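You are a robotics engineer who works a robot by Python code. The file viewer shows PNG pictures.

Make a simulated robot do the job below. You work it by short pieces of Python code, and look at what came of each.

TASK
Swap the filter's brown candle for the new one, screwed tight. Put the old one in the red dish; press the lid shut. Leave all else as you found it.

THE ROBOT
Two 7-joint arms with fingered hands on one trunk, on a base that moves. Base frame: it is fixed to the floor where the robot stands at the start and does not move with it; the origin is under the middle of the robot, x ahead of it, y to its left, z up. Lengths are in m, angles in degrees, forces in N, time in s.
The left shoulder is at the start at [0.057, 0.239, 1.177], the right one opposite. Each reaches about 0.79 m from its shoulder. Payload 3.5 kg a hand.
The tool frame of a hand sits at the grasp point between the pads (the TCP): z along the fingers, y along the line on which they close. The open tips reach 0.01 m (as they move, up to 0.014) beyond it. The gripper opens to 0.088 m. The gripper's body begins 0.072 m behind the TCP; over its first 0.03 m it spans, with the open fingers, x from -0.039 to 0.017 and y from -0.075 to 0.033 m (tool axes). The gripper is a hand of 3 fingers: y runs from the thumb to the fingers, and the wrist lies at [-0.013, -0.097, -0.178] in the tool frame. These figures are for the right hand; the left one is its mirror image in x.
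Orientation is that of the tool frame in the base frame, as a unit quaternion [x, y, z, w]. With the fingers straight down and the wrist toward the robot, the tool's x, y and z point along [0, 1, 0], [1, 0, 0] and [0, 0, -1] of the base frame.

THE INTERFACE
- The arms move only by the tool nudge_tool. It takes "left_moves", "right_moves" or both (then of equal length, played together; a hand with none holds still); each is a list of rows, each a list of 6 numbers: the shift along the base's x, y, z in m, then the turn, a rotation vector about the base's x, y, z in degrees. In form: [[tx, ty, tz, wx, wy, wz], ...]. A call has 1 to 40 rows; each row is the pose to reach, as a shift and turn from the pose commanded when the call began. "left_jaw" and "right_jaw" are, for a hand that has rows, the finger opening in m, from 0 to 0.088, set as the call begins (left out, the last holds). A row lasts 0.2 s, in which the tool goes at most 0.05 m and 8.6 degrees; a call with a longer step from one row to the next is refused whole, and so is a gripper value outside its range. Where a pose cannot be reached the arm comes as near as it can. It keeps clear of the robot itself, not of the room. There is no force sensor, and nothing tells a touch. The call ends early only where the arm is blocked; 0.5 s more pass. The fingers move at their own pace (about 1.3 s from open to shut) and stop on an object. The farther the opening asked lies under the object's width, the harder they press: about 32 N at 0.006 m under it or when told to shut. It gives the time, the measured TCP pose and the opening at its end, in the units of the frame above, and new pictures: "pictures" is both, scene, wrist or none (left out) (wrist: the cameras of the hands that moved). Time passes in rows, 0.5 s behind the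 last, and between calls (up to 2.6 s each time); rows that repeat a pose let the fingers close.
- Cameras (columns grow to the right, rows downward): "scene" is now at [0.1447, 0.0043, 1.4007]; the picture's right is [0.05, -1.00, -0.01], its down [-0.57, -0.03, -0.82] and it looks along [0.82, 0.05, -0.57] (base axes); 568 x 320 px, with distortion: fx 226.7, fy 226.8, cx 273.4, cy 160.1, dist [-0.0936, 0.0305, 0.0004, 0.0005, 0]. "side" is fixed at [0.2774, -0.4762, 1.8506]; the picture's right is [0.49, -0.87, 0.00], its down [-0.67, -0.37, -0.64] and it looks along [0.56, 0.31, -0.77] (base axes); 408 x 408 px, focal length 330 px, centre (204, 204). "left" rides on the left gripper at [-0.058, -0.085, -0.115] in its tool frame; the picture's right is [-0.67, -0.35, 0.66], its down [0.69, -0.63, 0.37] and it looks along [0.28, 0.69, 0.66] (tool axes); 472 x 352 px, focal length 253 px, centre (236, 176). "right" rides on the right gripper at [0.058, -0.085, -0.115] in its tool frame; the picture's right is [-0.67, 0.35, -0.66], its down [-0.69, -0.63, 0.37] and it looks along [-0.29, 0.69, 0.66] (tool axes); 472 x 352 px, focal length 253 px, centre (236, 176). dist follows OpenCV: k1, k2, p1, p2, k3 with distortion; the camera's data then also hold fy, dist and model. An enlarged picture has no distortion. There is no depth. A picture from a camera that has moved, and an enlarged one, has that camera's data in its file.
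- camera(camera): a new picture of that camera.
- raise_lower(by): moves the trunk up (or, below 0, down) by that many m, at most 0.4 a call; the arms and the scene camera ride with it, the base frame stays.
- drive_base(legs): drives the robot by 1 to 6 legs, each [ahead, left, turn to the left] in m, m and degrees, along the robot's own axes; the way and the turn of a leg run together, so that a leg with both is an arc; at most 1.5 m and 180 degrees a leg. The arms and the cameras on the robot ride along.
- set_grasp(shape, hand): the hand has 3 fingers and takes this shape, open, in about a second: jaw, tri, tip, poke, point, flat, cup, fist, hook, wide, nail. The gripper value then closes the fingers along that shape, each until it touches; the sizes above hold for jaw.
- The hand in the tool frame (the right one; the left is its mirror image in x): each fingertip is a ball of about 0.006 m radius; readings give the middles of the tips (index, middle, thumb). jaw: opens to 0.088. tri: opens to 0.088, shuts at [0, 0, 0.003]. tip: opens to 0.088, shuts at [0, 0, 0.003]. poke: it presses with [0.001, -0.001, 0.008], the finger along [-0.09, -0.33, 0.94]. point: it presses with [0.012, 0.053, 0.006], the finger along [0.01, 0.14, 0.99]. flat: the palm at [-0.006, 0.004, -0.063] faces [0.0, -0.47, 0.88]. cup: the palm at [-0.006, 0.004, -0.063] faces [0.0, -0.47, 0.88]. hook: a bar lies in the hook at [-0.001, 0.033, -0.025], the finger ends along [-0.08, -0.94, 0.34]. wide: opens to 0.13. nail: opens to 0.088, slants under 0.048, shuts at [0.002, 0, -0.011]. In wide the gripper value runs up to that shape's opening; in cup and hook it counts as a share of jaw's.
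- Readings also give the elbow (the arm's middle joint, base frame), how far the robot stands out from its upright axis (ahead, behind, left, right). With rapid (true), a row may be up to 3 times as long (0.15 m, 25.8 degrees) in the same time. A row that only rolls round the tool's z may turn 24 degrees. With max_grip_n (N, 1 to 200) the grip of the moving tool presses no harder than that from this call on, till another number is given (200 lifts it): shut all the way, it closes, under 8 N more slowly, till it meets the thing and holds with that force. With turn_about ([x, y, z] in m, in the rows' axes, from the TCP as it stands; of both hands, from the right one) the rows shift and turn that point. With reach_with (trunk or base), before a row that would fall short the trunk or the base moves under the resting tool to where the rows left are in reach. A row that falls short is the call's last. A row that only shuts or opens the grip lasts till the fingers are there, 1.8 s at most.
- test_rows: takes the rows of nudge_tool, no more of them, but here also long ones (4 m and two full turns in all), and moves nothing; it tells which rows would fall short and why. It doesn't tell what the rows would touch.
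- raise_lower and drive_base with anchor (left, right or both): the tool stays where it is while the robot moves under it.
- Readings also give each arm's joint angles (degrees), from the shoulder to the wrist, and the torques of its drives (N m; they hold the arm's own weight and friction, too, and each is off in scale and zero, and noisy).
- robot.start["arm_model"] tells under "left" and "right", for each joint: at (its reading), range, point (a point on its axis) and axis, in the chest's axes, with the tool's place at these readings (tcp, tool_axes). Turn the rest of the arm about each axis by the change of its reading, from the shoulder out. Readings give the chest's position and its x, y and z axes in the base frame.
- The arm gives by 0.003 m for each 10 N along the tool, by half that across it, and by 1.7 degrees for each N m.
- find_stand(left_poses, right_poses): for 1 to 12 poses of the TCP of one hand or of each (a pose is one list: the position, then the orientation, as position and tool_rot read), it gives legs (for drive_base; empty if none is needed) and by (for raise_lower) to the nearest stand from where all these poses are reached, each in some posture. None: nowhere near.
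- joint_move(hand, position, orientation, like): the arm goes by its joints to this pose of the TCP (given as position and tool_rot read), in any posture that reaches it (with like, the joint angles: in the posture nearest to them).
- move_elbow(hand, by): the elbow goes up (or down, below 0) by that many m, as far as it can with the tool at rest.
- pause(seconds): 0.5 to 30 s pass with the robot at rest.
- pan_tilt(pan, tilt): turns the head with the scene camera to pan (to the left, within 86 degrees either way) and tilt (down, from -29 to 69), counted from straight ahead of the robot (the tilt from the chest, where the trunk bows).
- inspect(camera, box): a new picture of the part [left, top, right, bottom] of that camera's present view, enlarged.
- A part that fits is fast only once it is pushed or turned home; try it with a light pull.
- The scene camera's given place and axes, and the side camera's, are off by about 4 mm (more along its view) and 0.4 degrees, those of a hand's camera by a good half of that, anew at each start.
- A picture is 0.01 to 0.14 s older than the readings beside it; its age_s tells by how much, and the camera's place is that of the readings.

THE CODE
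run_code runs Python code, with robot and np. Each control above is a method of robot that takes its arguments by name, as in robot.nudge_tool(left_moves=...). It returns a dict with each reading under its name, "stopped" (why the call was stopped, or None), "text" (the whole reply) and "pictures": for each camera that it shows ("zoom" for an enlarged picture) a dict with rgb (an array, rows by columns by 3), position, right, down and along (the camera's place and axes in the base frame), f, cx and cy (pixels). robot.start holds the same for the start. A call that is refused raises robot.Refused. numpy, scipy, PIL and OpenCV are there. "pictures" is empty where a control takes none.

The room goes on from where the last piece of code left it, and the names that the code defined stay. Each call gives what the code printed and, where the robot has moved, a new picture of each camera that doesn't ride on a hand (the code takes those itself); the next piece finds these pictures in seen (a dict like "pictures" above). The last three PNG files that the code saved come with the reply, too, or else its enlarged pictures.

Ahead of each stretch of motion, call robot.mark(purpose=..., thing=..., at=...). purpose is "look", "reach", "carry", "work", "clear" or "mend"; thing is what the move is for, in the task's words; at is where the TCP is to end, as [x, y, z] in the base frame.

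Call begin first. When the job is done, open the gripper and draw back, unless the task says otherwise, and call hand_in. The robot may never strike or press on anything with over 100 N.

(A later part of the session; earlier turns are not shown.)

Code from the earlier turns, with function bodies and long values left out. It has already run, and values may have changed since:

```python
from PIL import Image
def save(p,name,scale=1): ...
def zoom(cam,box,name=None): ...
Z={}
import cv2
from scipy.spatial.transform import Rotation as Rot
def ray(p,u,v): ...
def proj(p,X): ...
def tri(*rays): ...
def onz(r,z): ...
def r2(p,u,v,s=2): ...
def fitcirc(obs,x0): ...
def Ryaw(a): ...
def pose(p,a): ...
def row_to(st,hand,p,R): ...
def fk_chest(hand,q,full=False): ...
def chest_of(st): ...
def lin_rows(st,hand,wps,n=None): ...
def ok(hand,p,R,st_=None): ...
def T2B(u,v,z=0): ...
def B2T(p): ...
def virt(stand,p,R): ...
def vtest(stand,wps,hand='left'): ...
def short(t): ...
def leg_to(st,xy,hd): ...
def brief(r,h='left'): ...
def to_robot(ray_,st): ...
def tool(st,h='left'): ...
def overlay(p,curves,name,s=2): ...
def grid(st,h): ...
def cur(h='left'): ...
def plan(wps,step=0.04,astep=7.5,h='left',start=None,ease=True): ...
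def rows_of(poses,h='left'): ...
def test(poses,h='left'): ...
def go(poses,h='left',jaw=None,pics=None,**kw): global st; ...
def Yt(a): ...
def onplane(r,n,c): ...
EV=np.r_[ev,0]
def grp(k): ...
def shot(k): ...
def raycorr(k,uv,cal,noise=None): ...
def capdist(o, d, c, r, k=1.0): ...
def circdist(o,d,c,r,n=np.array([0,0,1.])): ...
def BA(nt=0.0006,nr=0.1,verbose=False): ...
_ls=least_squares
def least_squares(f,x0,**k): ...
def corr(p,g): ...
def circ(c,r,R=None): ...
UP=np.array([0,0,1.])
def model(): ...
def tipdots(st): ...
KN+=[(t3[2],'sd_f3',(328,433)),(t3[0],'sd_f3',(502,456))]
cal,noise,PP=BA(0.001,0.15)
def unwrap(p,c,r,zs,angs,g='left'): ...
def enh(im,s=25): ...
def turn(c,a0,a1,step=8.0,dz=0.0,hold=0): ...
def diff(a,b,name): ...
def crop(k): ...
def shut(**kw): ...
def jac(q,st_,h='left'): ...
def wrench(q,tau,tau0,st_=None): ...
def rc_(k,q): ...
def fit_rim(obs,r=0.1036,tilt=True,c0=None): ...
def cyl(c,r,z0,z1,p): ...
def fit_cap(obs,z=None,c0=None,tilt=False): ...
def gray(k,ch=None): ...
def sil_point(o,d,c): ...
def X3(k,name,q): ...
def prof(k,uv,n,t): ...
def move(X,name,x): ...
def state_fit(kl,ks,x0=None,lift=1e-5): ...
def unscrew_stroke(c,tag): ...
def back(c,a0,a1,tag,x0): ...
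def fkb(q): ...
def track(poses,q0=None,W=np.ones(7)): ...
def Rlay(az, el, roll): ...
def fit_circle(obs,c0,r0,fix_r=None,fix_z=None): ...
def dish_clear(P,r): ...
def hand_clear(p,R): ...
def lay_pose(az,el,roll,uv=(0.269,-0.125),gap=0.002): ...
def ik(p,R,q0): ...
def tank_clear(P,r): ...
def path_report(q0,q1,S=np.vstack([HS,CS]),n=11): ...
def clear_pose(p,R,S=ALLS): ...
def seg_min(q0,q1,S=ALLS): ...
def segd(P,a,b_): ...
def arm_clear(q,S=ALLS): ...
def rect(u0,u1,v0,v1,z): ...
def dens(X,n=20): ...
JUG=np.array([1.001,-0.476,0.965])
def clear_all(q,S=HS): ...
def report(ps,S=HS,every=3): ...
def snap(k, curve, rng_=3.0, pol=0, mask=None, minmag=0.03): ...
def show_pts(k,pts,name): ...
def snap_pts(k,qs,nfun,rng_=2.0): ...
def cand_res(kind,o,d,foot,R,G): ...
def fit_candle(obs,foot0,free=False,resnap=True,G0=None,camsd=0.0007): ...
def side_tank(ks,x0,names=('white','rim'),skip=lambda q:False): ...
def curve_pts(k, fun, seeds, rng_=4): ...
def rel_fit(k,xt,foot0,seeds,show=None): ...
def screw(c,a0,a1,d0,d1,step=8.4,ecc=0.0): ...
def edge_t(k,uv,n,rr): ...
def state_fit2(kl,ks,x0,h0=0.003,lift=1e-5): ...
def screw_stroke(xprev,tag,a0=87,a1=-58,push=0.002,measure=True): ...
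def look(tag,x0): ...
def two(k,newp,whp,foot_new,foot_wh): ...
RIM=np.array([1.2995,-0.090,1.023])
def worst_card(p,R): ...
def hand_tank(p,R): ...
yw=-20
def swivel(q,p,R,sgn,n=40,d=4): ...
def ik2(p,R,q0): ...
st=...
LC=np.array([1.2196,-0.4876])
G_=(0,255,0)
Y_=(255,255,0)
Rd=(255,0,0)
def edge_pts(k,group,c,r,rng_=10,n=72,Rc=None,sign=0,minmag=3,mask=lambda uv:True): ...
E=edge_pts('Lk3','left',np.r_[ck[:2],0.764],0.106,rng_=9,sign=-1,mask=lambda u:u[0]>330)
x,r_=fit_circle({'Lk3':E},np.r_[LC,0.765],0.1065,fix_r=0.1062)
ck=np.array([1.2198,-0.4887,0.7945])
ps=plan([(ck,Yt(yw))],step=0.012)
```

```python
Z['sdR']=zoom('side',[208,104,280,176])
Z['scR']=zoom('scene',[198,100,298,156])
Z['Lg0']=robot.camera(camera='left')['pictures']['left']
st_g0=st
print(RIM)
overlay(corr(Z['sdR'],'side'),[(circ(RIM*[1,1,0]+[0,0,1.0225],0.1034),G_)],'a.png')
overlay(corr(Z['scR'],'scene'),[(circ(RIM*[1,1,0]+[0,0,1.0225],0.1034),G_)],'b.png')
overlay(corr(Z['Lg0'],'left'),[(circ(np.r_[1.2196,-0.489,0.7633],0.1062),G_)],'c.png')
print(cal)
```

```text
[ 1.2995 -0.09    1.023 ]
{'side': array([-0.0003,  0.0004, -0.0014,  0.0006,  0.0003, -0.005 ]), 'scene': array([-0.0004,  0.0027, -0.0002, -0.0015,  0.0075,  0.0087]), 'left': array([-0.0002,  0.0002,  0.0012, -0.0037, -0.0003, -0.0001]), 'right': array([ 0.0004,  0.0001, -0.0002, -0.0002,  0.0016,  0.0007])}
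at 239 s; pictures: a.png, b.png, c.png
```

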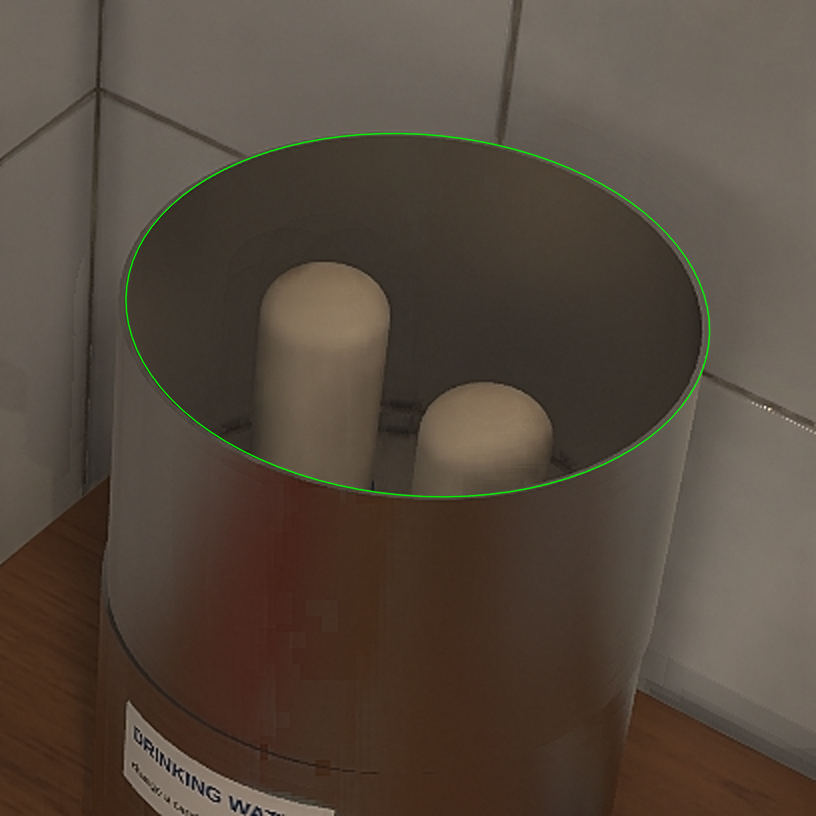

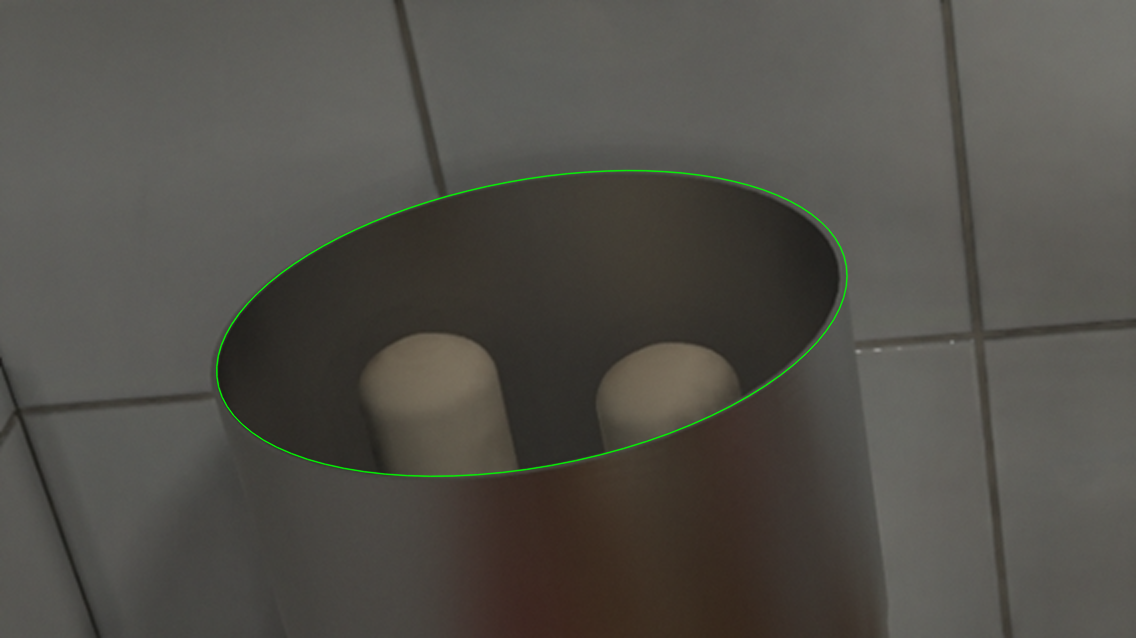

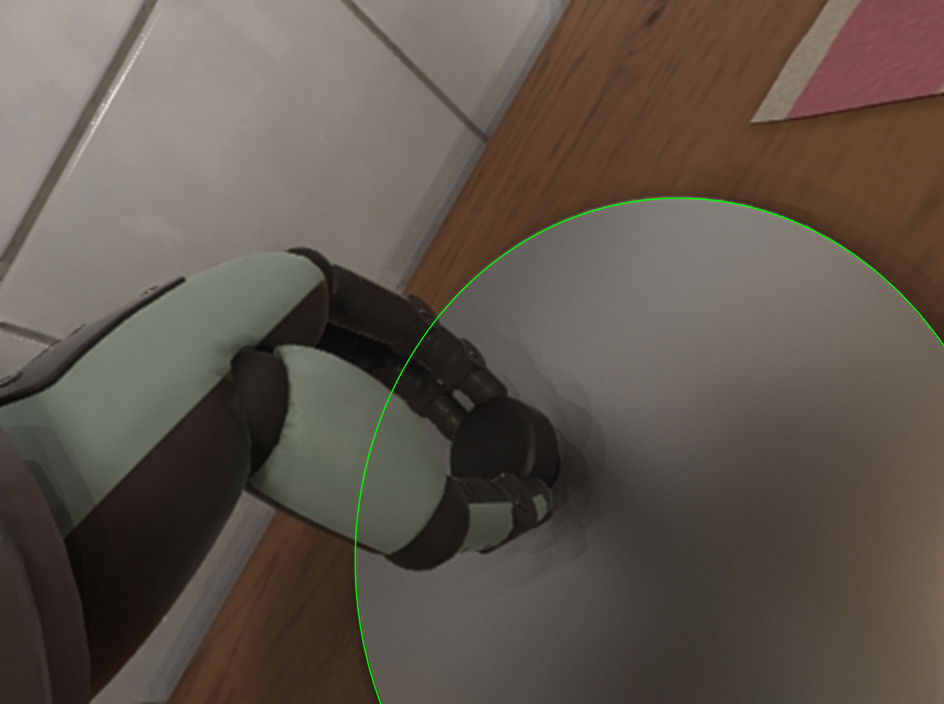

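```python
Ei_sd=edge_pts('sdR','side',np.r_[1.299,-0.089,1.0225],0.1018,rng_=2.5,sign=1,minmag=2)
Ei_sc=edge_pts('scR','scene',np.r_[1.299,-0.089,1.0225],0.1018,rng_=2.5,sign=1,minmag=2)
for ob in ({'sdR':Ei_sd},{'scR':Ei_sc},{'sdR':Ei_sd,'scR':Ei_sc}):
    x,r_=fit_circle(ob,np.r_[1.299,-0.089,1.0225],0.1018,fix_z=1.0225 if len(ob)==1 else None);print([len(v) for v in ob.values()],x,np.std(r_))
def lid_clear(p):
    c=p[:2];zb=p[2]-0.040
    cy=lambda cc,R_,zt:np.hypot(max(0,np.linalg.norm(c-cc[:2])-R_-0.107),max(0,zb-zt))
    return cy(RIM,0.104,1.023),cy(JUG,0.075,0.97),0.795-B2T(p)[0]-0.107
ct=np.r_[1.299,-0.089,1.085]
for yt in (-20,0,10):
    wps=[(ck+0.08*UP,Yt(-20)),(T2B(0.62,-0.575,1.0),Yt(-20+(yt+20)*0.15)),(T2B(0.622,-0.44,1.10),Yt(-20+(yt+20)*0.5)),(T2B(0.624,-0.29,1.105),Yt(-20+(yt+20)*0.85)),(ct,Yt(yt))]
    ps=plan(wps,step=0.035)
    print(yt,np.min([lid_clear(p) for p,R in ps],0));report(ps,every=6)
```

```text
[65] [ 1.2984 -0.0885  1.0225  0.1024] 0.5313172120287275
[65] [ 1.2988 -0.0888  1.0225  0.1022] 0.3407844890135843
[65, 65] [ 1.2978 -0.0888  1.023   0.1022] 0.48813435438308794
-20 [0.022  0.0372 0.0638]
20 {'tank': 0.052, 'jug': 0.03, 'card': 0.089, 'wall': 0.17, 'back': 0.109, 'low': 0.045}
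    [ 47.  60. -36.  26.  71. -46.  41.] [ 0.3029 -0.4228  1.0742] [ 0.5331 -0.5721  0.9892]
    [ 39.  87. -29.  60.  88. -71.  57.] [ 0.3336 -0.3208  1.1749] [ 0.5332 -0.5272  1.1822]
    [ 21. 125. -52.  68. 141. -46.  24.] [ 0.2765 -0.2462  1.3271] [ 0.5358 -0.3606  1.2799]
    [  52.  130. -101.   59.  174.  -48.  -18.] [ 0.2555 -0.1908  1.3182] [ 0.5375 -0.1742  1.2662]
    [  54.  130. -103.   58.  175.  -48.  -20.] [ 0.256  -0.1887  1.315 ] [ 0.5375 -0.1646  1.2628]
every row is in reach
0 [0.022  0.0372 0.0638]
20 {'tank': 0.052, 'jug': 0.03, 'card': 0.089, 'wall': 0.203, 'back': 0.11, 'low': 0.045}
    [ 47.  60. -36.  26.  71. -46.  41.] [ 0.3029 -0.4228  1.0742] [ 0.5331 -0.5721  0.9892]
    [ 40.  87. -30.  60.  86. -73.  62.] [ 0.3337 -0.3233  1.1747] [ 0.5308 -0.5322  1.1822]
    [ 20. 125. -48.  71. 127. -51.  47.] [ 0.2771 -0.2483  1.3272] [ 0.5284 -0.3791  1.2799]
    [ 42. 132. -92.  67. 151. -40.  17.] [ 0.2489 -0.2002  1.3365] [ 0.5274 -0.206   1.2662]
    [ 43. 132. -94.  67. 153. -39.  16.] [ 0.249  -0.1977  1.3342] [ 0.5273 -0.1971  1.2628]
every row is in reach
10 [0.022  0.0372 0.0638]
20 {'tank': 0.052, 'jug': 0.03, 'card': 0.089, 'wall': 0.22, 'back': 0.112, 'low': 0.045}
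    [ 47.  60. -36.  26.  71. -46.  41.] [ 0.3029 -0.4228  1.0742] [ 0.5331 -0.5721  0.9892]
    [ 40.  87. -30.  60.  85. -74.  64.] [ 0.3337 -0.3248  1.1745] [ 0.5297 -0.5347  1.1822]
    [ 20. 124. -46.  71. 122. -55.  58.] [ 0.2792 -0.2492  1.3244] [ 0.5262 -0.3889  1.2798]
    [ 35. 132. -87.  69. 142. -40.  36.] [ 0.25   -0.2102  1.3428] [ 0.5265 -0.2227  1.2662]
    [ 36. 132. -89.  69. 143. -40.  35.] [ 0.2502 -0.2081  1.3409] [ 0.5266 -0.2141  1.2628]
every row is in reach
at 239 s; pictures: scene, side
```

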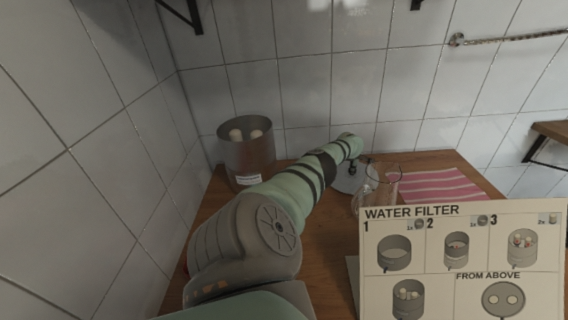

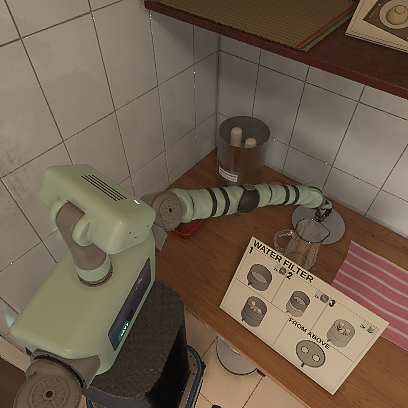

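```python
RC=np.array([1.2986,-0.0887,1.0225])
def lid_in_hand(k,s,x0=None,show=None):
    p,R=tool(s,'left')
    x=np.r_[0,0,0.0317,0,0] if x0 is None else np.array(x0,float)
    Rl=lambda x:R*Rot.from_rotvec(np.r_[x[3:],0])
    for rg in (8,3):
        E=edge_pts(k,'left',p+R.apply(x[:3]),0.1062,rng_=rg,n=180,Rc=Rl(x),minmag=3,mask=lambda u:(u[0]>450 and u[1]<400) or (u[1]>590))
        rays=[rc_(k,q) for q in E]
        f=lambda y:[circdist(o,d,p+R.apply(y[:3]),0.1062,Rl(y).apply([0,0,1.]))/0.0003 for o,d in rays]+list((y[:3]-KN-Rot.from_rotvec(np.r_[y[3:],0]).apply([0,0,0.0285]))/0.001)
        s_=_ls(f,x,x_scale='jac',loss='soft_l1');x=s_.x
    print(k,len(E),'centre(tool) mm',np.round(x[:3]*1e3,1),'tilt',np.round(np.degrees(x[3:]),2),'rms',np.std(s_.fun).round(2))
    if show: overlay(corr(Z[k],'left'),[(circ(p+R.apply(x[:3]),0.1062,Rl(x)),G_)],show)
    return x
KN=np.array([0.0,-0.001,0.003])
xl0=lid_in_hand('Lg0',st_g0)
robot.mark(purpose='carry',thing='lid',at=[1.2986,-0.0887,1.053])
go(plan([(ck+0.06*UP,Yt(-20))],step=0.02))
Z['Lg1']=robot.camera(camera='left')['pictures']['left']
xl1=lid_in_hand('Lg1',st,xl0,'c.png');print(st['left_fingertips'])
Z['sdk5']=zoom('side',[286,175,364,253],'sdk.png')
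Z['sck5']=zoom('scene',[310,130,410,200],'sck.png')
```

```text
Lg0 68 centre(tool) mm [ 0.2 -0.9 31.9] tilt [-0.17  0.13] rms 0.43
t 240.4 stopped None |pos [1.2199, -0.4903, 0.8543] rot [0.87, 0.494, 0.0, 0.002] open 0.0199
  q [42.6, 67.6, -34.0, 40.7, 72.0, -54.5, 50.5] tau [9.01, 14.22, 5.6, 0.95, -0.01, 0.37, -0.04] elbow [0.965, -0.2076, 1.096] base [0.4492, -0.0845, -80.4] chest [0.4483, -0.092, 1.1748]
  err [ 0.0001 -0.0016 -0.0002] [-0.199  -0.1135 -0.2228]
Lg1 66 centre(tool) mm [ 0.4 -1.1 31.8] tilt [ 0.3  -0.26] rms 0.92
[[-0.0102, 0.0156, 0.0035], [0.0082, 0.0192, 0.003], [0.0018, -0.0185, 0.0018]]
at 240 s; pictures: scene, side, c.png, sdk.png, sck.png
```

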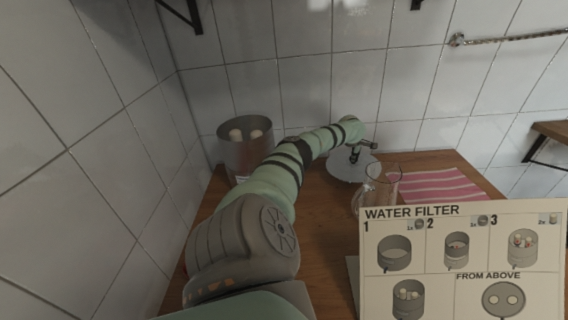

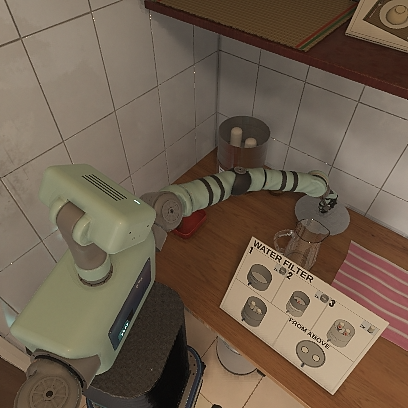

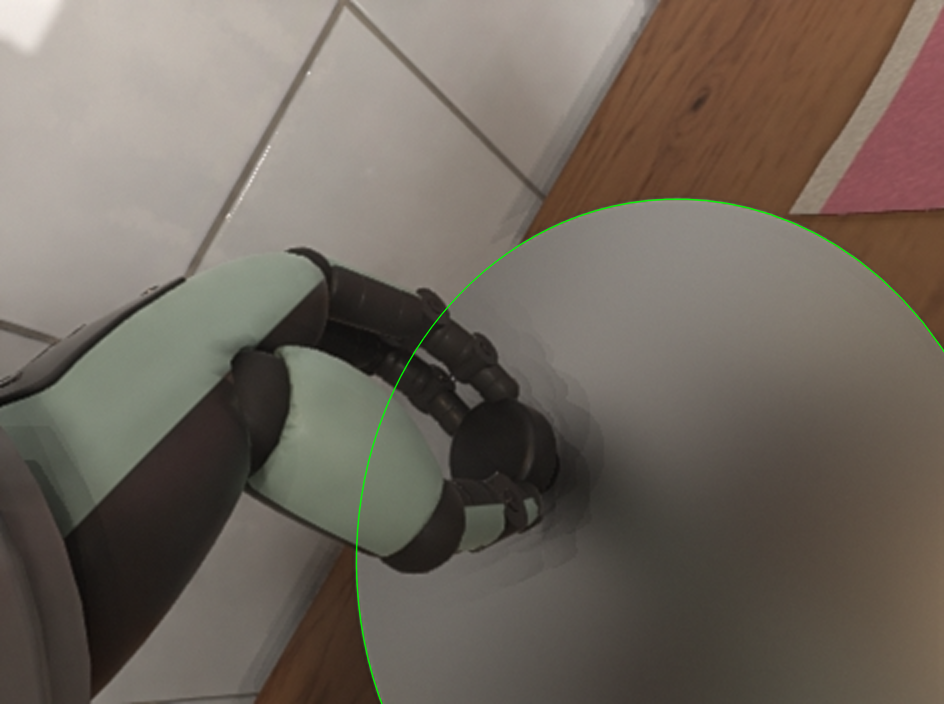

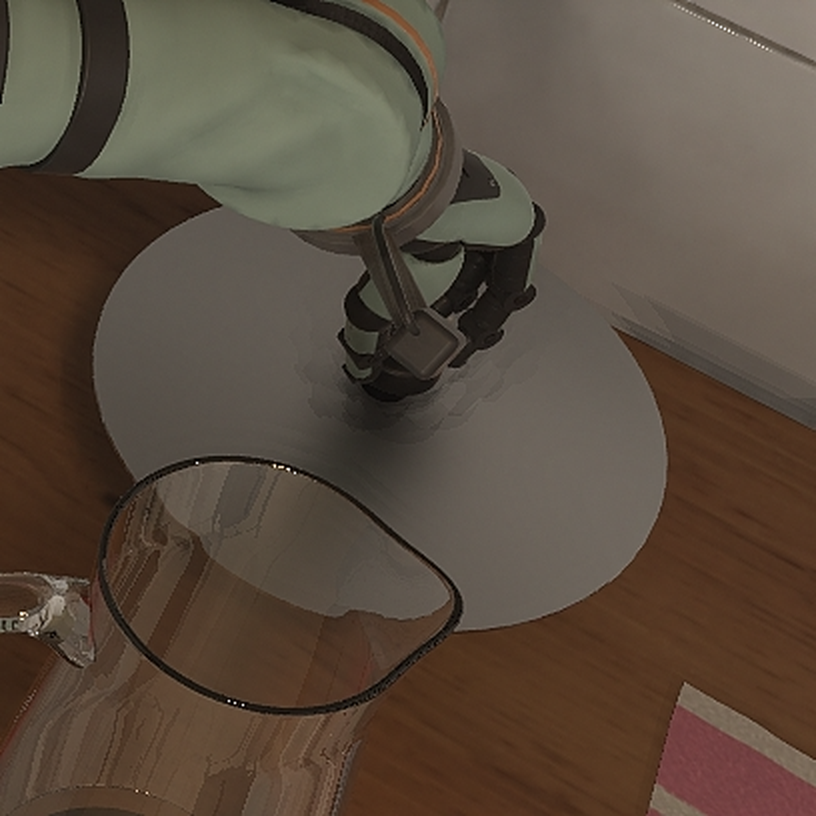

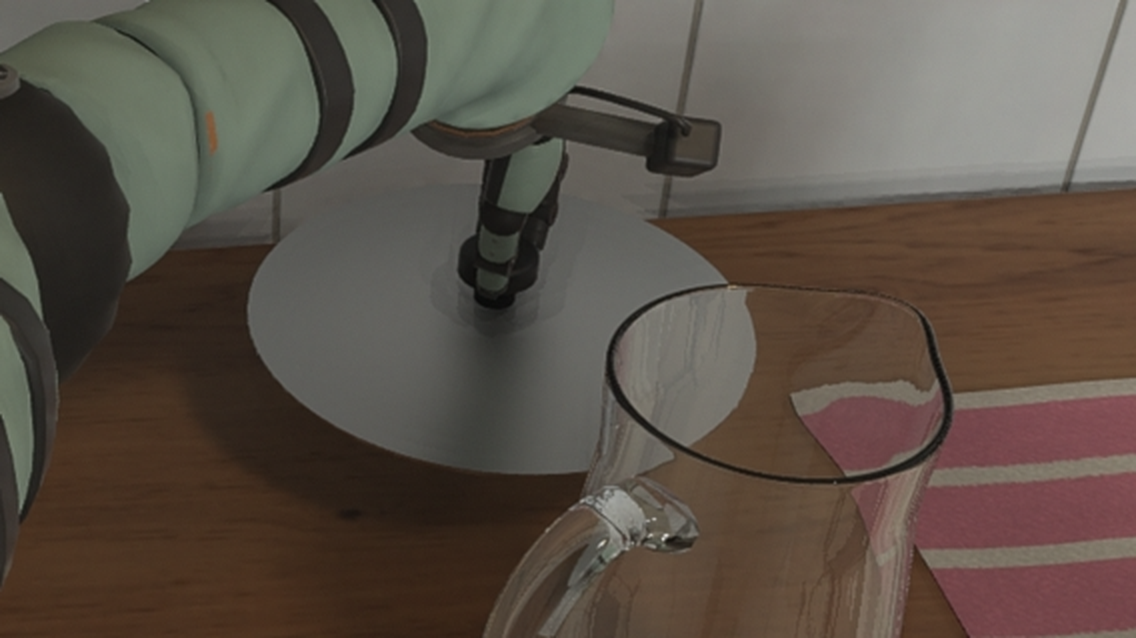

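```python
yt=5
ct=np.r_[RC[:2]+[0,0.001],1.083]
wps=[(ck+0.11*UP+0.008*EV,Yt(-20)),(T2B(0.62,-0.57,1.015),Yt(-20+(yt+20)*0.15)),(T2B(0.622,-0.45,1.105),Yt(-20+(yt+20)*0.5)),(T2B(0.624,-0.29,1.108),Yt(-20+(yt+20)*0.85)),(ct,Yt(yt))]
ps=plan(wps,step=0.033)
print(np.min([lid_clear(p) for p,R in ps],0));t_=test(ps).split('\n')[0];print(t_)
assert 'every row' in t_
robot.mark(purpose='carry',thing='lid',at=[1.2986,-0.0887,1.053])
go(ps,max_grip_n=20)
Z['Lg2']=robot.camera(camera='left')['pictures']['left']
xl2=lid_in_hand('Lg2',st,xl1,'c.png');print(st['left_fingertips'])
Z['sdH']=zoom('side',[208,96,280,168],'a.png')
Z['scH']=zoom('scene',[198,94,298,150],'b.png')
```

```text
[0.02   0.0374 0.064 ]
every row is in reach
t 244.9 stopped None |pos [1.2997, -0.0896, 1.0828] rot [0.743, 0.669, -0.001, 0.001] open 0.0224
  q [44.3, 132.3, -93.3, 67.8, 144.9, -40.1, 26.2] tau [-0.11, 13.46, 4.1, -4.01, 0.18, 0.44, -0.01] elbow [0.9279, -0.0069, 1.3328] base [0.4492, -0.0845, -80.4] chest [0.4496, -0.0919, 1.1735]
  err [ 0.0011 -0.0019 -0.0002] [-0.1619  0.0079 -0.4   ]
Lg2 67 centre(tool) mm [-0.8 -3.5 31.6] tilt [ 1.24 -0.2 ] rms 0.92
[[-0.0059, 0.0169, 0.0032], [0.0094, 0.018, 0.0037], [0.0002, -0.0187, 0.0026]]
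at 245 s; pictures: scene, side, c.png, a.png, b.png
```

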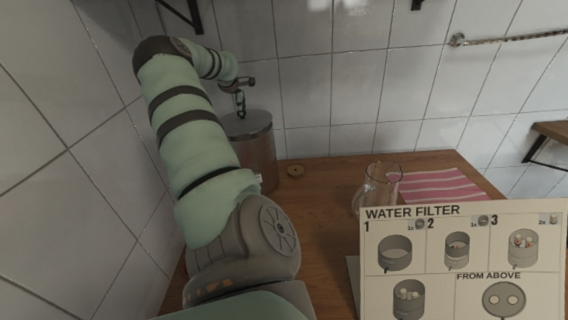

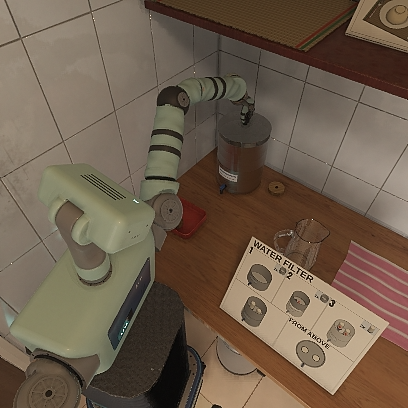

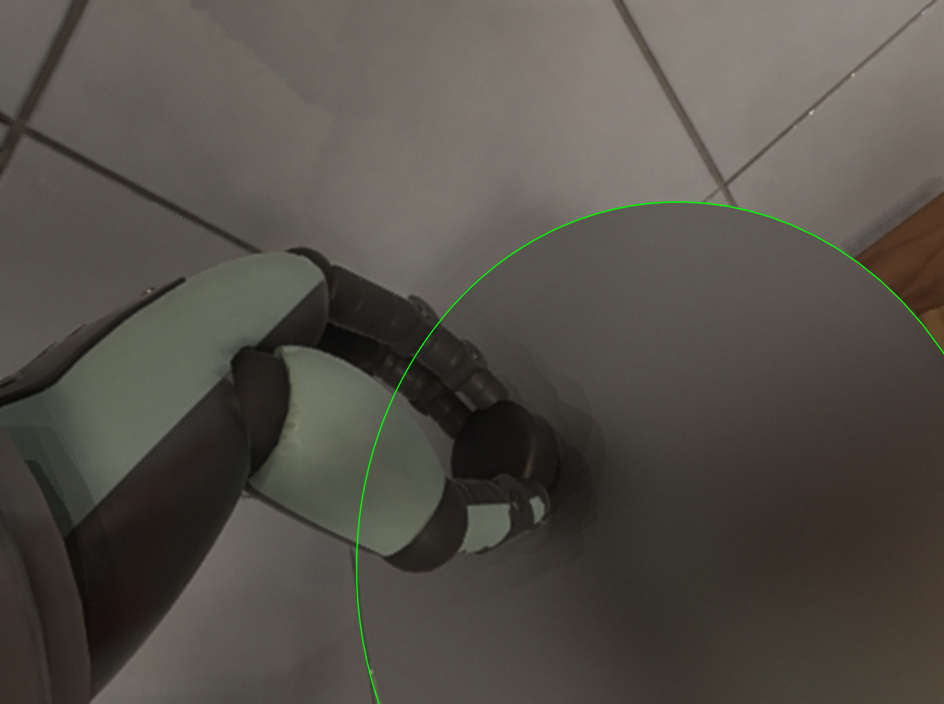

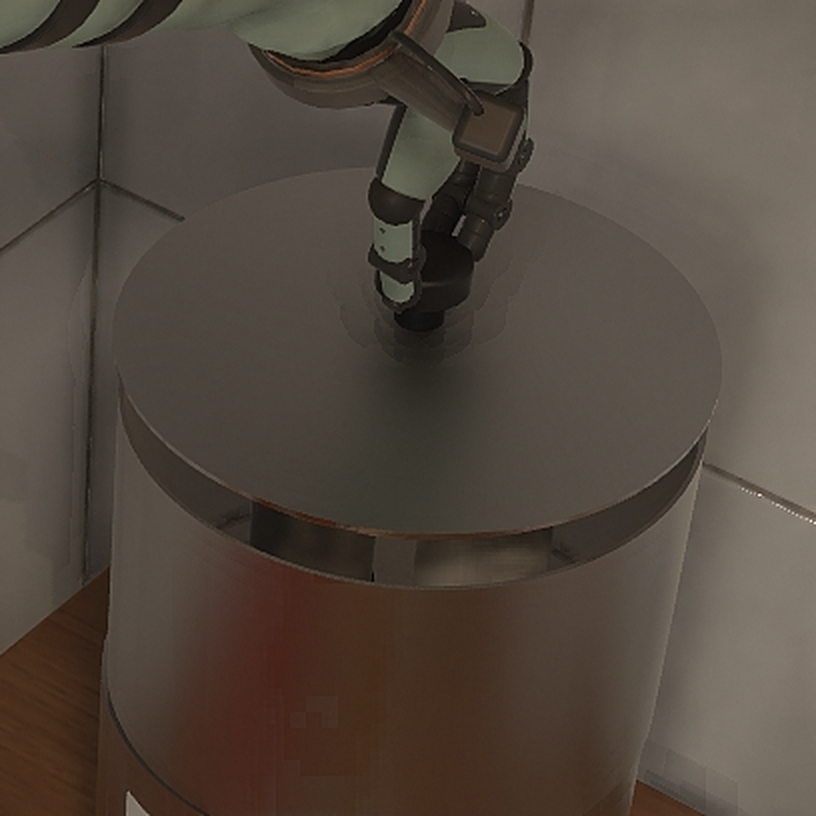

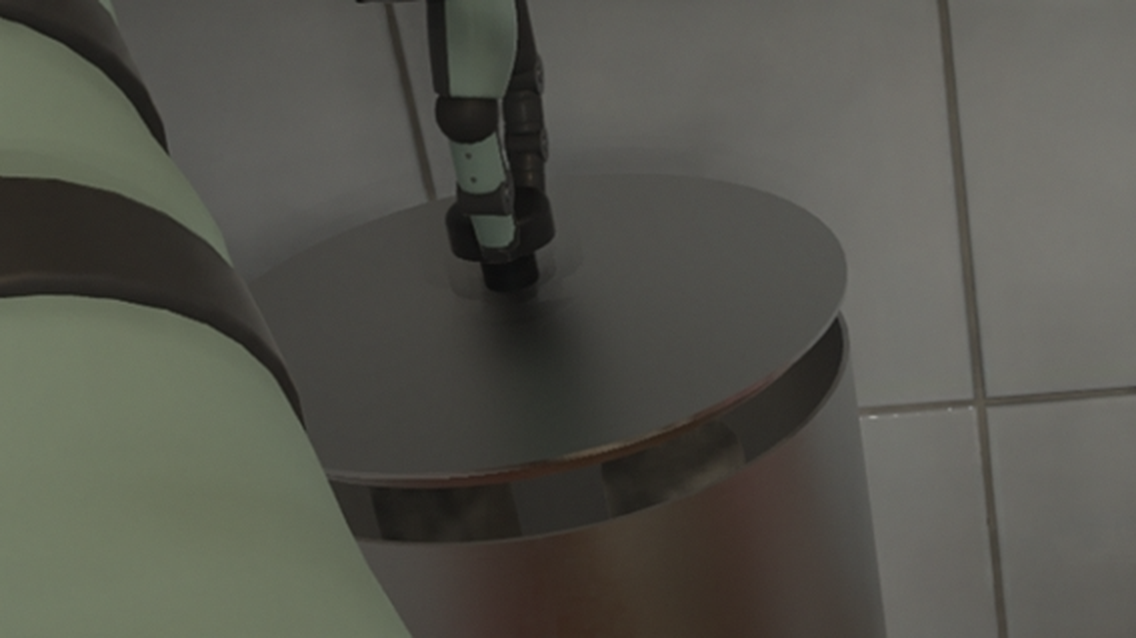

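```python
p,R=tool(st,'left');c_l=p+R.apply(xl2[:3]);R_l=R*Rot.from_rotvec(np.r_[xl2[3:],0]);print(c_l,R_l.apply([0,0,-1.]))
Z['sdHl']=zoom('side',[214,114,244,144]);Z['sdHr']=zoom('side',[246,116,276,146])
for k,nm,g in (('sdH','a.png','side'),('scH','b.png','scene')):
    overlay(corr(Z[k],g),[(circ(c_l,0.1062,R_l),G_),(circ(RC,0.1022),Y_)],nm)
def enh(k,name,lo=30,hi=130,s=2):
    im=np.asarray(Z[k]['rgb']).astype(float);im=np.clip((im-lo)/(hi-lo),0,1)*255
    Image.fromarray(cv2.resize(im.astype('uint8'),None,fx=s,fy=s,interpolation=cv2.INTER_CUBIC)).save(name)
enh('sdH','c.png')
```

```text
[ 1.2961 -0.0901  1.0512] [0.022  0.004  0.9997]
at 245 s; pictures: a.png, b.png, c.png
```

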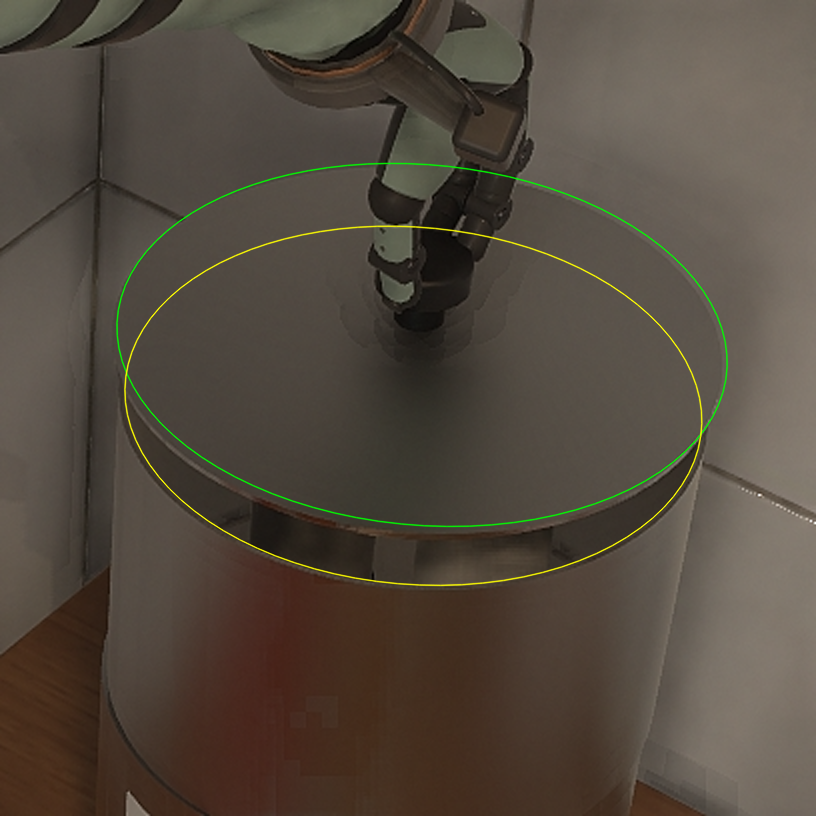

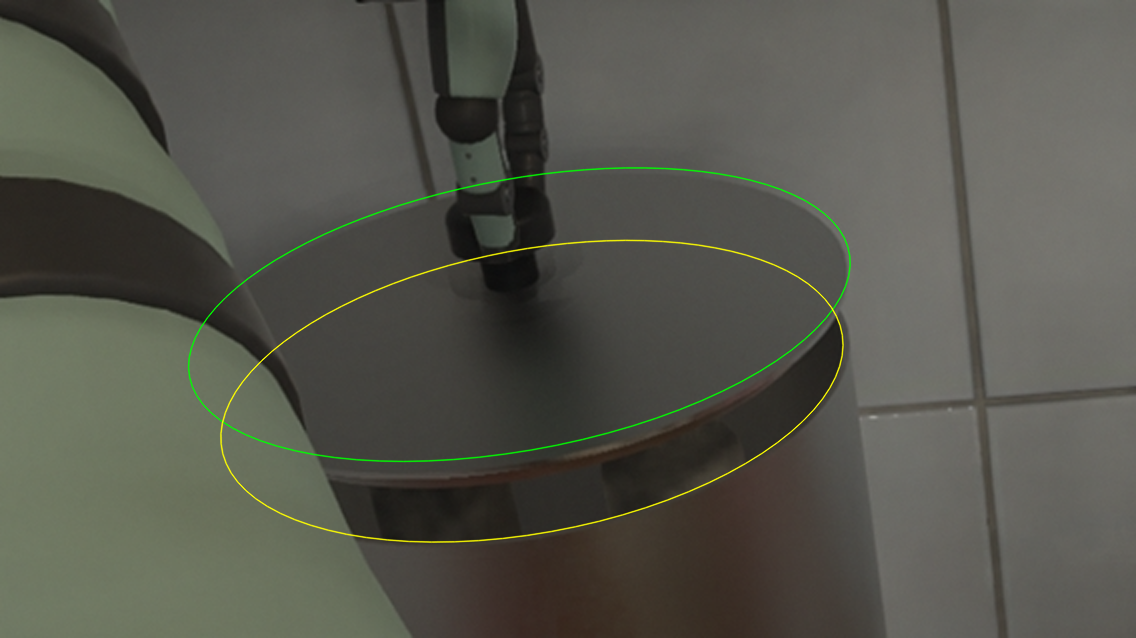

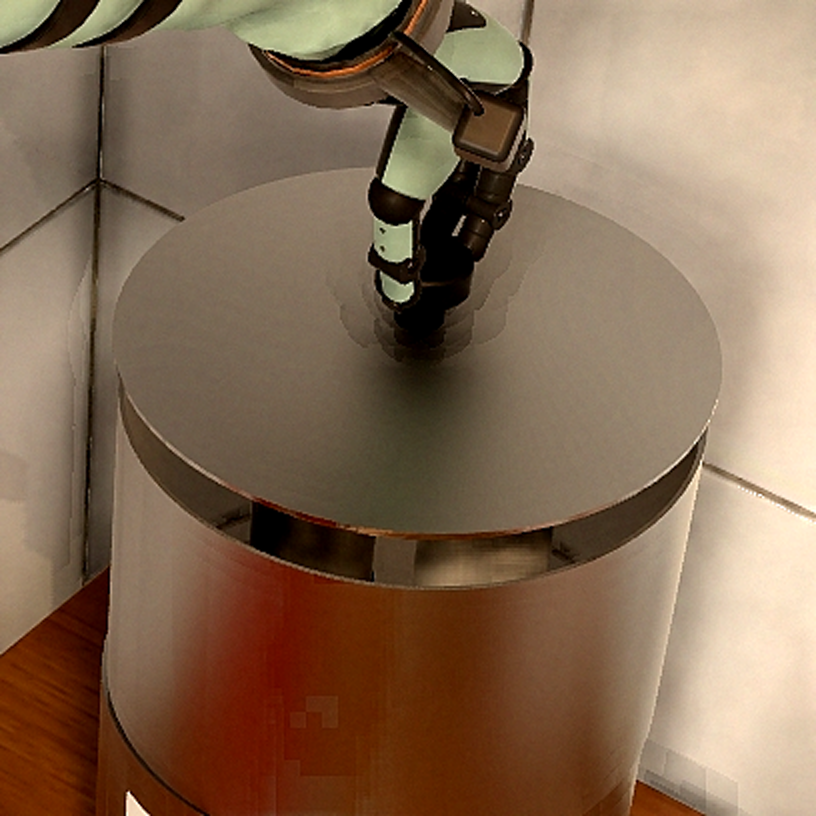

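```python
def fit_lid(keys,x0,masks,r=0.106,th=0.0025,rgs=(3,1.8),show=True):
    # silhouette: top edge on the far side, lower edge on the near side
    x=np.array(x0,float);Rl=lambda x:Rot.from_rotvec(np.r_[x[3:5],0])
    for rg in rgs:
        obs=[]
        for k,g in keys:
            cp=corr(Z[k],g)['position'];vd=(x[:3]-cp)[:2];vd/=np.linalg.norm(vd)
            for dz,near in ((0,False),(-th,True)):
                for q in edge_pts(k,g,x[:3]+dz*UP,r,rng_=rg,n=120,Rc=Rl(x),sign=(-1 if near else 0),minmag=1.5,mask=masks[g]):
                    o,d=rc_(k,q);X=o+d*(x[2]-o[2])/d[2];s_=(X-x[:3])[:2]@vd/r
                    if (near and s_<-0.45) or (not near and s_>-0.1): obs.append((o,d,dz,k,q))
        f=lambda y:[circdist(o,d,y[:3]+dz*UP,y[5],Rl(y).apply([0,0,1.]))/0.0003 for o,d,dz,k,q in obs]+[(y[5]-r)/0.0005]
        s_=_ls(f,x,x_scale='jac',loss='soft_l1');x=s_.x
    print(len(obs),'centre',x[:3],'normal',Rl(x).apply([0,0,1.]),'r %.4f'%x[5],'rms',np.std(s_.fun).round(2))
    if show:
        for (k,g),nm in zip(keys,('a.png','b.png')): overlay(corr(Z[k],g),[(circ(x[:3],x[5],Rl(x)),G_)],nm)
    return x
mk={'side':lambda u:not(350<u[0]<540 and u[1]<260),'scene':lambda u:not(420<u[0]<570 and u[1]<260) and u[0]>250+0.35*(u[1]-270)+15}
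xs=fit_lid([('sdH','side'),('scH','scene')],np.r_[1.297,-0.0887,1.0485,0,0,0.106],mk)
for ks in ([('sdH','side')],[('scH','scene')]): fit_lid(ks,xs,mk,show=False)
Er={'sdH':edge_pts('sdH','side',RC,0.1022,rng_=2,n=120,sign=1,minmag=2,mask=lambda u:u[1]>440),'scH':edge_pts('scH','scene',RC,0.1022,rng_=2,n=120,sign=1,minmag=2,mask=lambda u:u[1]>335 and u[0]>370)}
for k in Er:
    x,r_=fit_circle({k:Er[k]},RC,0.1022,fix_r=0.1022,fix_z=1.0225);print(k,len(Er[k]),x,np.std(r_))
```

```text
152 centre [ 1.296  -0.0885  1.0486] normal [0.0178 0.0053 0.9998] r 0.1063 rms 0.65
83 centre [ 1.2934 -0.0895  1.0507] normal [0.0157 0.0039 0.9999] r 0.1060 rms 0.6
72 centre [ 1.296  -0.089   1.0485] normal [0.0164 0.0054 0.9999] r 0.1060 rms 0.68
sdH 20 [ 1.2978 -0.0886  1.0225  0.1022] 0.3117863752662276
scH 29 [ 1.2982 -0.0888  1.0225  0.1022] 0.2833940274915794
at 245 s; pictures: a.png, b.png
```

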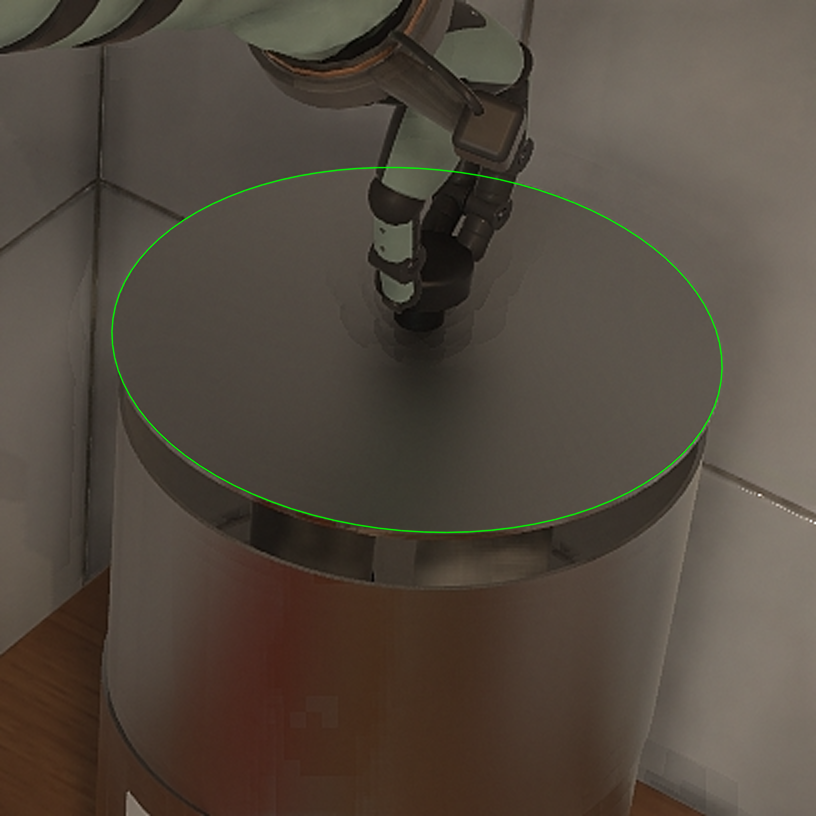

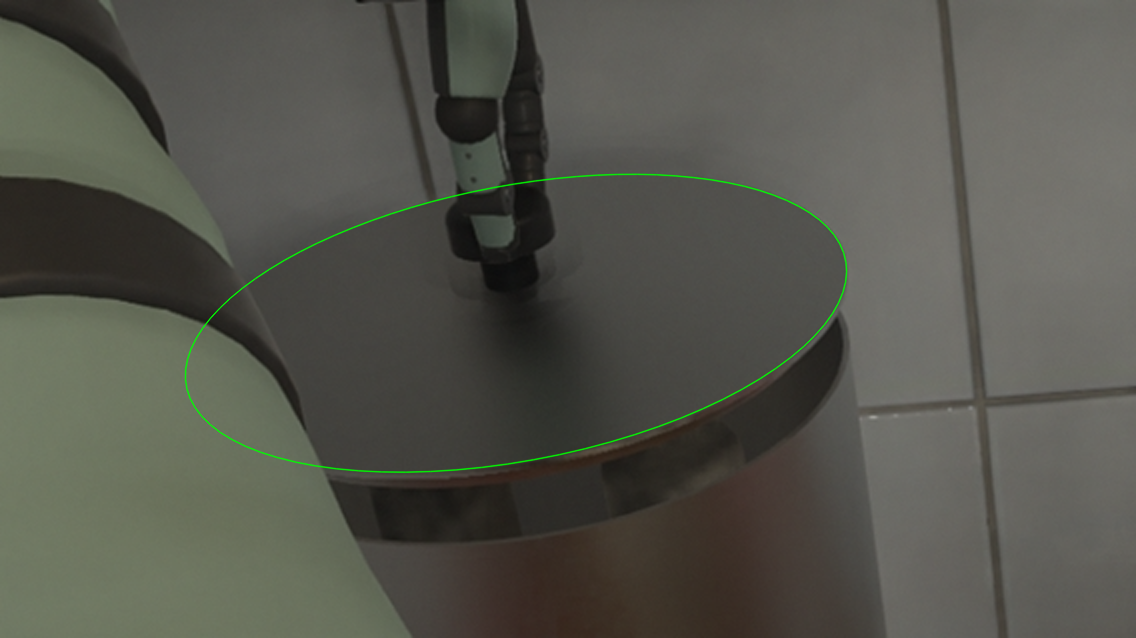

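```python
RC=np.array([1.2980,-0.0887,1.0225])
pc,Rc_=cur();p,R=tool(st,'left')
dR=Rot.from_rotvec([0.0045,-0.019,0])
tgt_c=np.r_[RC[:2],1.0345]
pn=tgt_c+dR.apply(p-xs[:3])+(pc-p);Rn=dR*Rc_
print(pn-pc)
robot.mark(purpose='carry',thing='lid',at=[float(v) for v in pn-0.0095*UP])
go(plan([(pn,Rn)],step=0.006))
Z['sdH2']=zoom('side',[208,96,280,168]);Z['scH2']=zoom('scene',[198,94,298,150])
Z['Lg3']=robot.camera(camera='left')['pictures']['left']
xl3=lid_in_hand('Lg3',st,xl2)
mk={'side':lambda u:not(350<u[0]<540 and u[1]<290),'scene':lambda u:not(420<u[0]<570 and u[1]<290) and u[0]>300+0.35*(u[1]-270)}
xs2=fit_lid([('sdH2','side'),('scH2','scene')],np.r_[tgt_c,0,0,0.106],mk)
st_hov=st
```

```text
[ 0.0013 -0.0004 -0.014 ]
t 246.1 stopped None |pos [1.3006, -0.0894, 1.068] rot [0.743, 0.669, 0.011, 0.005] open 0.0223
  q [43.3, 131.7, -94.7, 69.8, 142.5, -35.0, 26.6] tau [0.44, 13.75, 4.15, -4.32, 0.18, 0.41, -0.02] elbow [0.9314, -0.0069, 1.3329] base [0.4492, -0.0845, -80.4] chest [0.4496, -0.0919, 1.1735]
  err [ 0.0007 -0.0013 -0.001 ] [ 0.1683 -0.2293 -0.3989]
Lg3 66 centre(tool) mm [ 1.2 -3.5 30.1] tilt [ 1.51 -0.58] rms 1.13
148 centre [ 1.2981 -0.0875  1.0347] normal [-0.012   0.0016  0.9999] r 0.1062 rms 0.6
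at 246 s; pictures: scene, side, a.png, b.png
```

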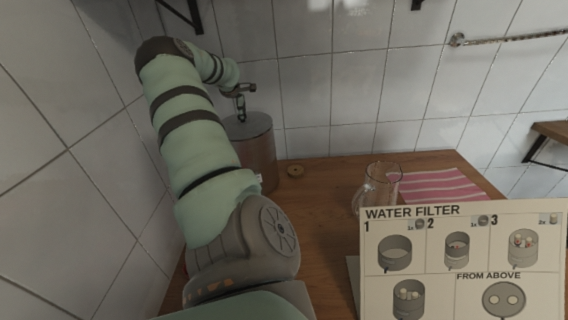

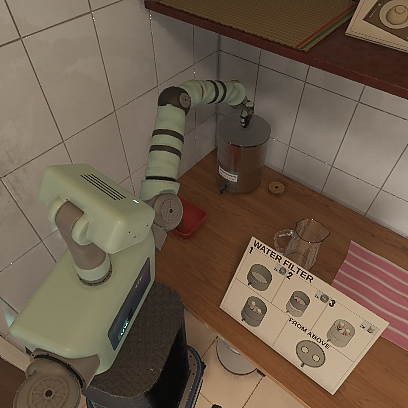

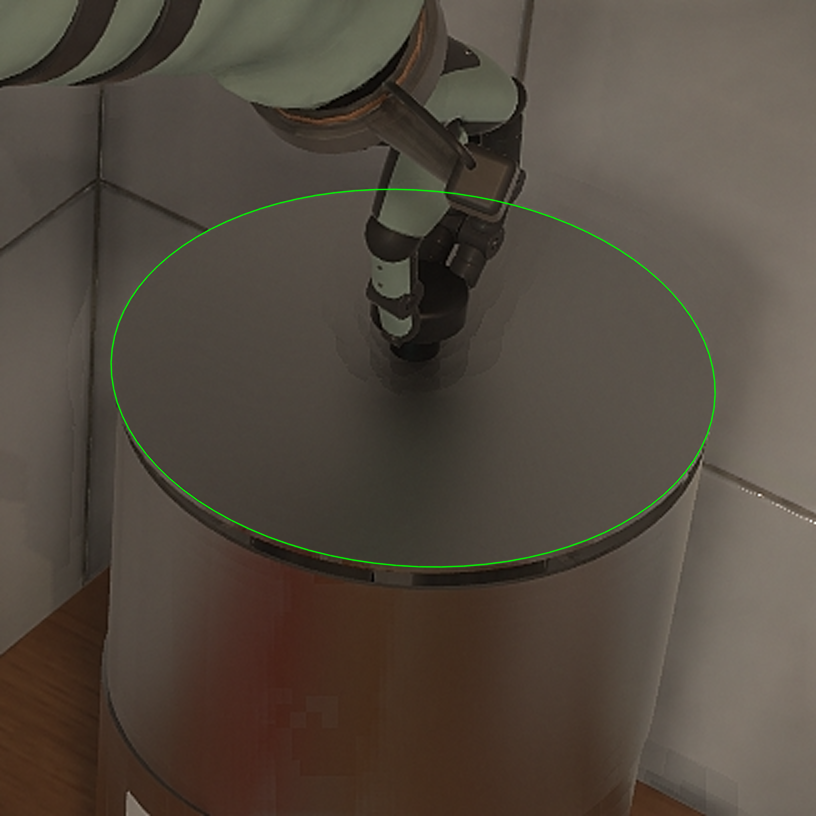

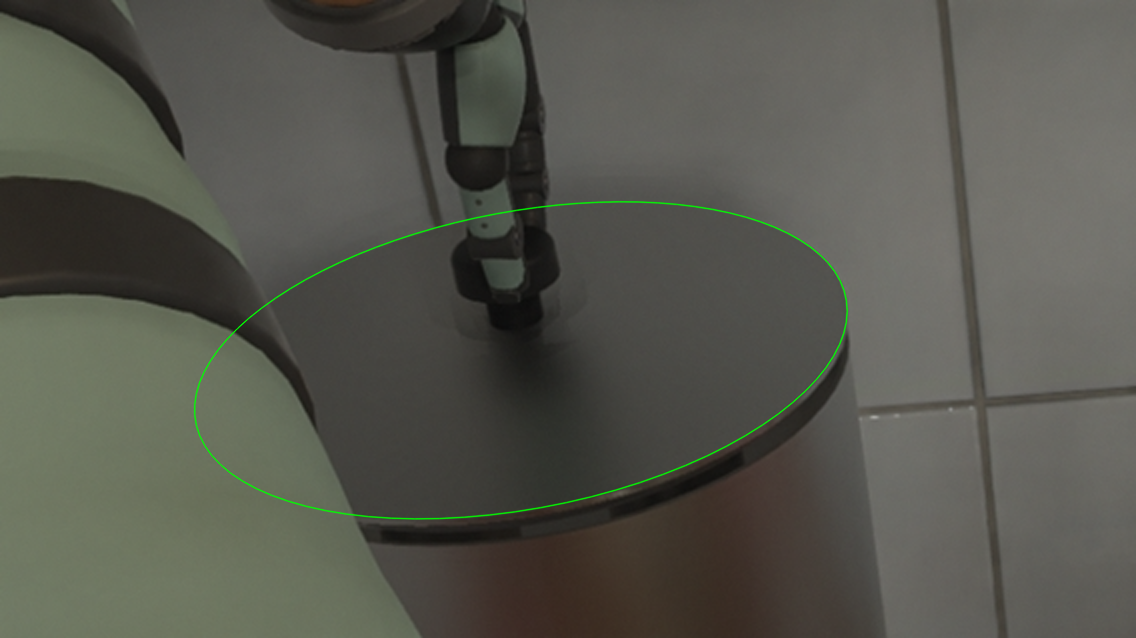

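```python
pc,Rc_=cur();p,R=tool(st,'left')
dR=Rot.from_rotvec([0.001,0.008,0])
c1=np.r_[RC[:2]+[0,0.0002],1.0325]
pn=c1+dR.apply(p-xs2[:3])+(pc-p);Rn=dR*Rc_
pseat=pn-0.0075*UP
tau_h=np.array(st['left_joint torques']);q_h=np.array(st['left_joint angles'])
robot.mark(purpose='carry',thing='lid',at=[float(v) for v in pseat])
go([(pn,Rn)]+[(pn-UP*d,Rn) for d in (0.003,0.006,0.0085,0.0105)])
print(wrench(np.array(st['left_joint angles']),st['left_joint torques'],tau_h),st['left_fingertips'])
Z['sdH3']=zoom('side',[208,96,280,168]);Z['scH3']=zoom('scene',[198,94,298,150])
Z['Lg4']=robot.camera(camera='left')['pictures']['left']
xl4=lid_in_hand('Lg4',st,xl3)
mk2={'side':lambda u:not(350<u[0]<540 and u[1]<290),'scene':lambda u:not(420<u[0]<570 and u[1]<310) and u[0]>300+0.35*(u[1]-270)}
xs3=fit_lid([('sdH3','side'),('scH3','scene')],np.r_[RC[:2],1.026,0,0,0.106],mk2,show=False)
save(Z['sdH3'],'a.png',2);save(Z['scH3'],'b.png',2)
```

```text
t 247.4 stopped None |pos [1.3012, -0.0904, 1.0582] rot [0.742, 0.67, 0.007, 0.003] open 0.0223
  q [43.6, 130.7, -95.7, 69.5, 142.7, -34.4, 26.4] tau [-0.44, 11.25, 1.99, -2.72, 0.2, -0.11, -0.05] elbow [0.9329, -0.0103, 1.3292] base [0.4492, -0.0845, -80.4] chest [0.4499, -0.091, 1.1746]
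  err [ 0.001  -0.0013  0.002 ] [-0.0296 -0.1945 -0.2373]
[ 0.5185  2.5398 -6.8988 -0.3975 -0.0151 -0.176 ] [[-0.0053, 0.0168, 0.003], [0.0098, 0.0183, 0.0026], [-0.0015, -0.0191, 0.002]]
Lg4 67 centre(tool) mm [ 1.3 -3.5 24.3] tilt [3.36 0.13] rms 1.33
129 centre [ 1.2984 -0.0881  1.0265] normal [0.0074 0.004  1.    ] r 0.1060 rms 1.19
at 247 s; pictures: scene, side, a.png, b.png
```

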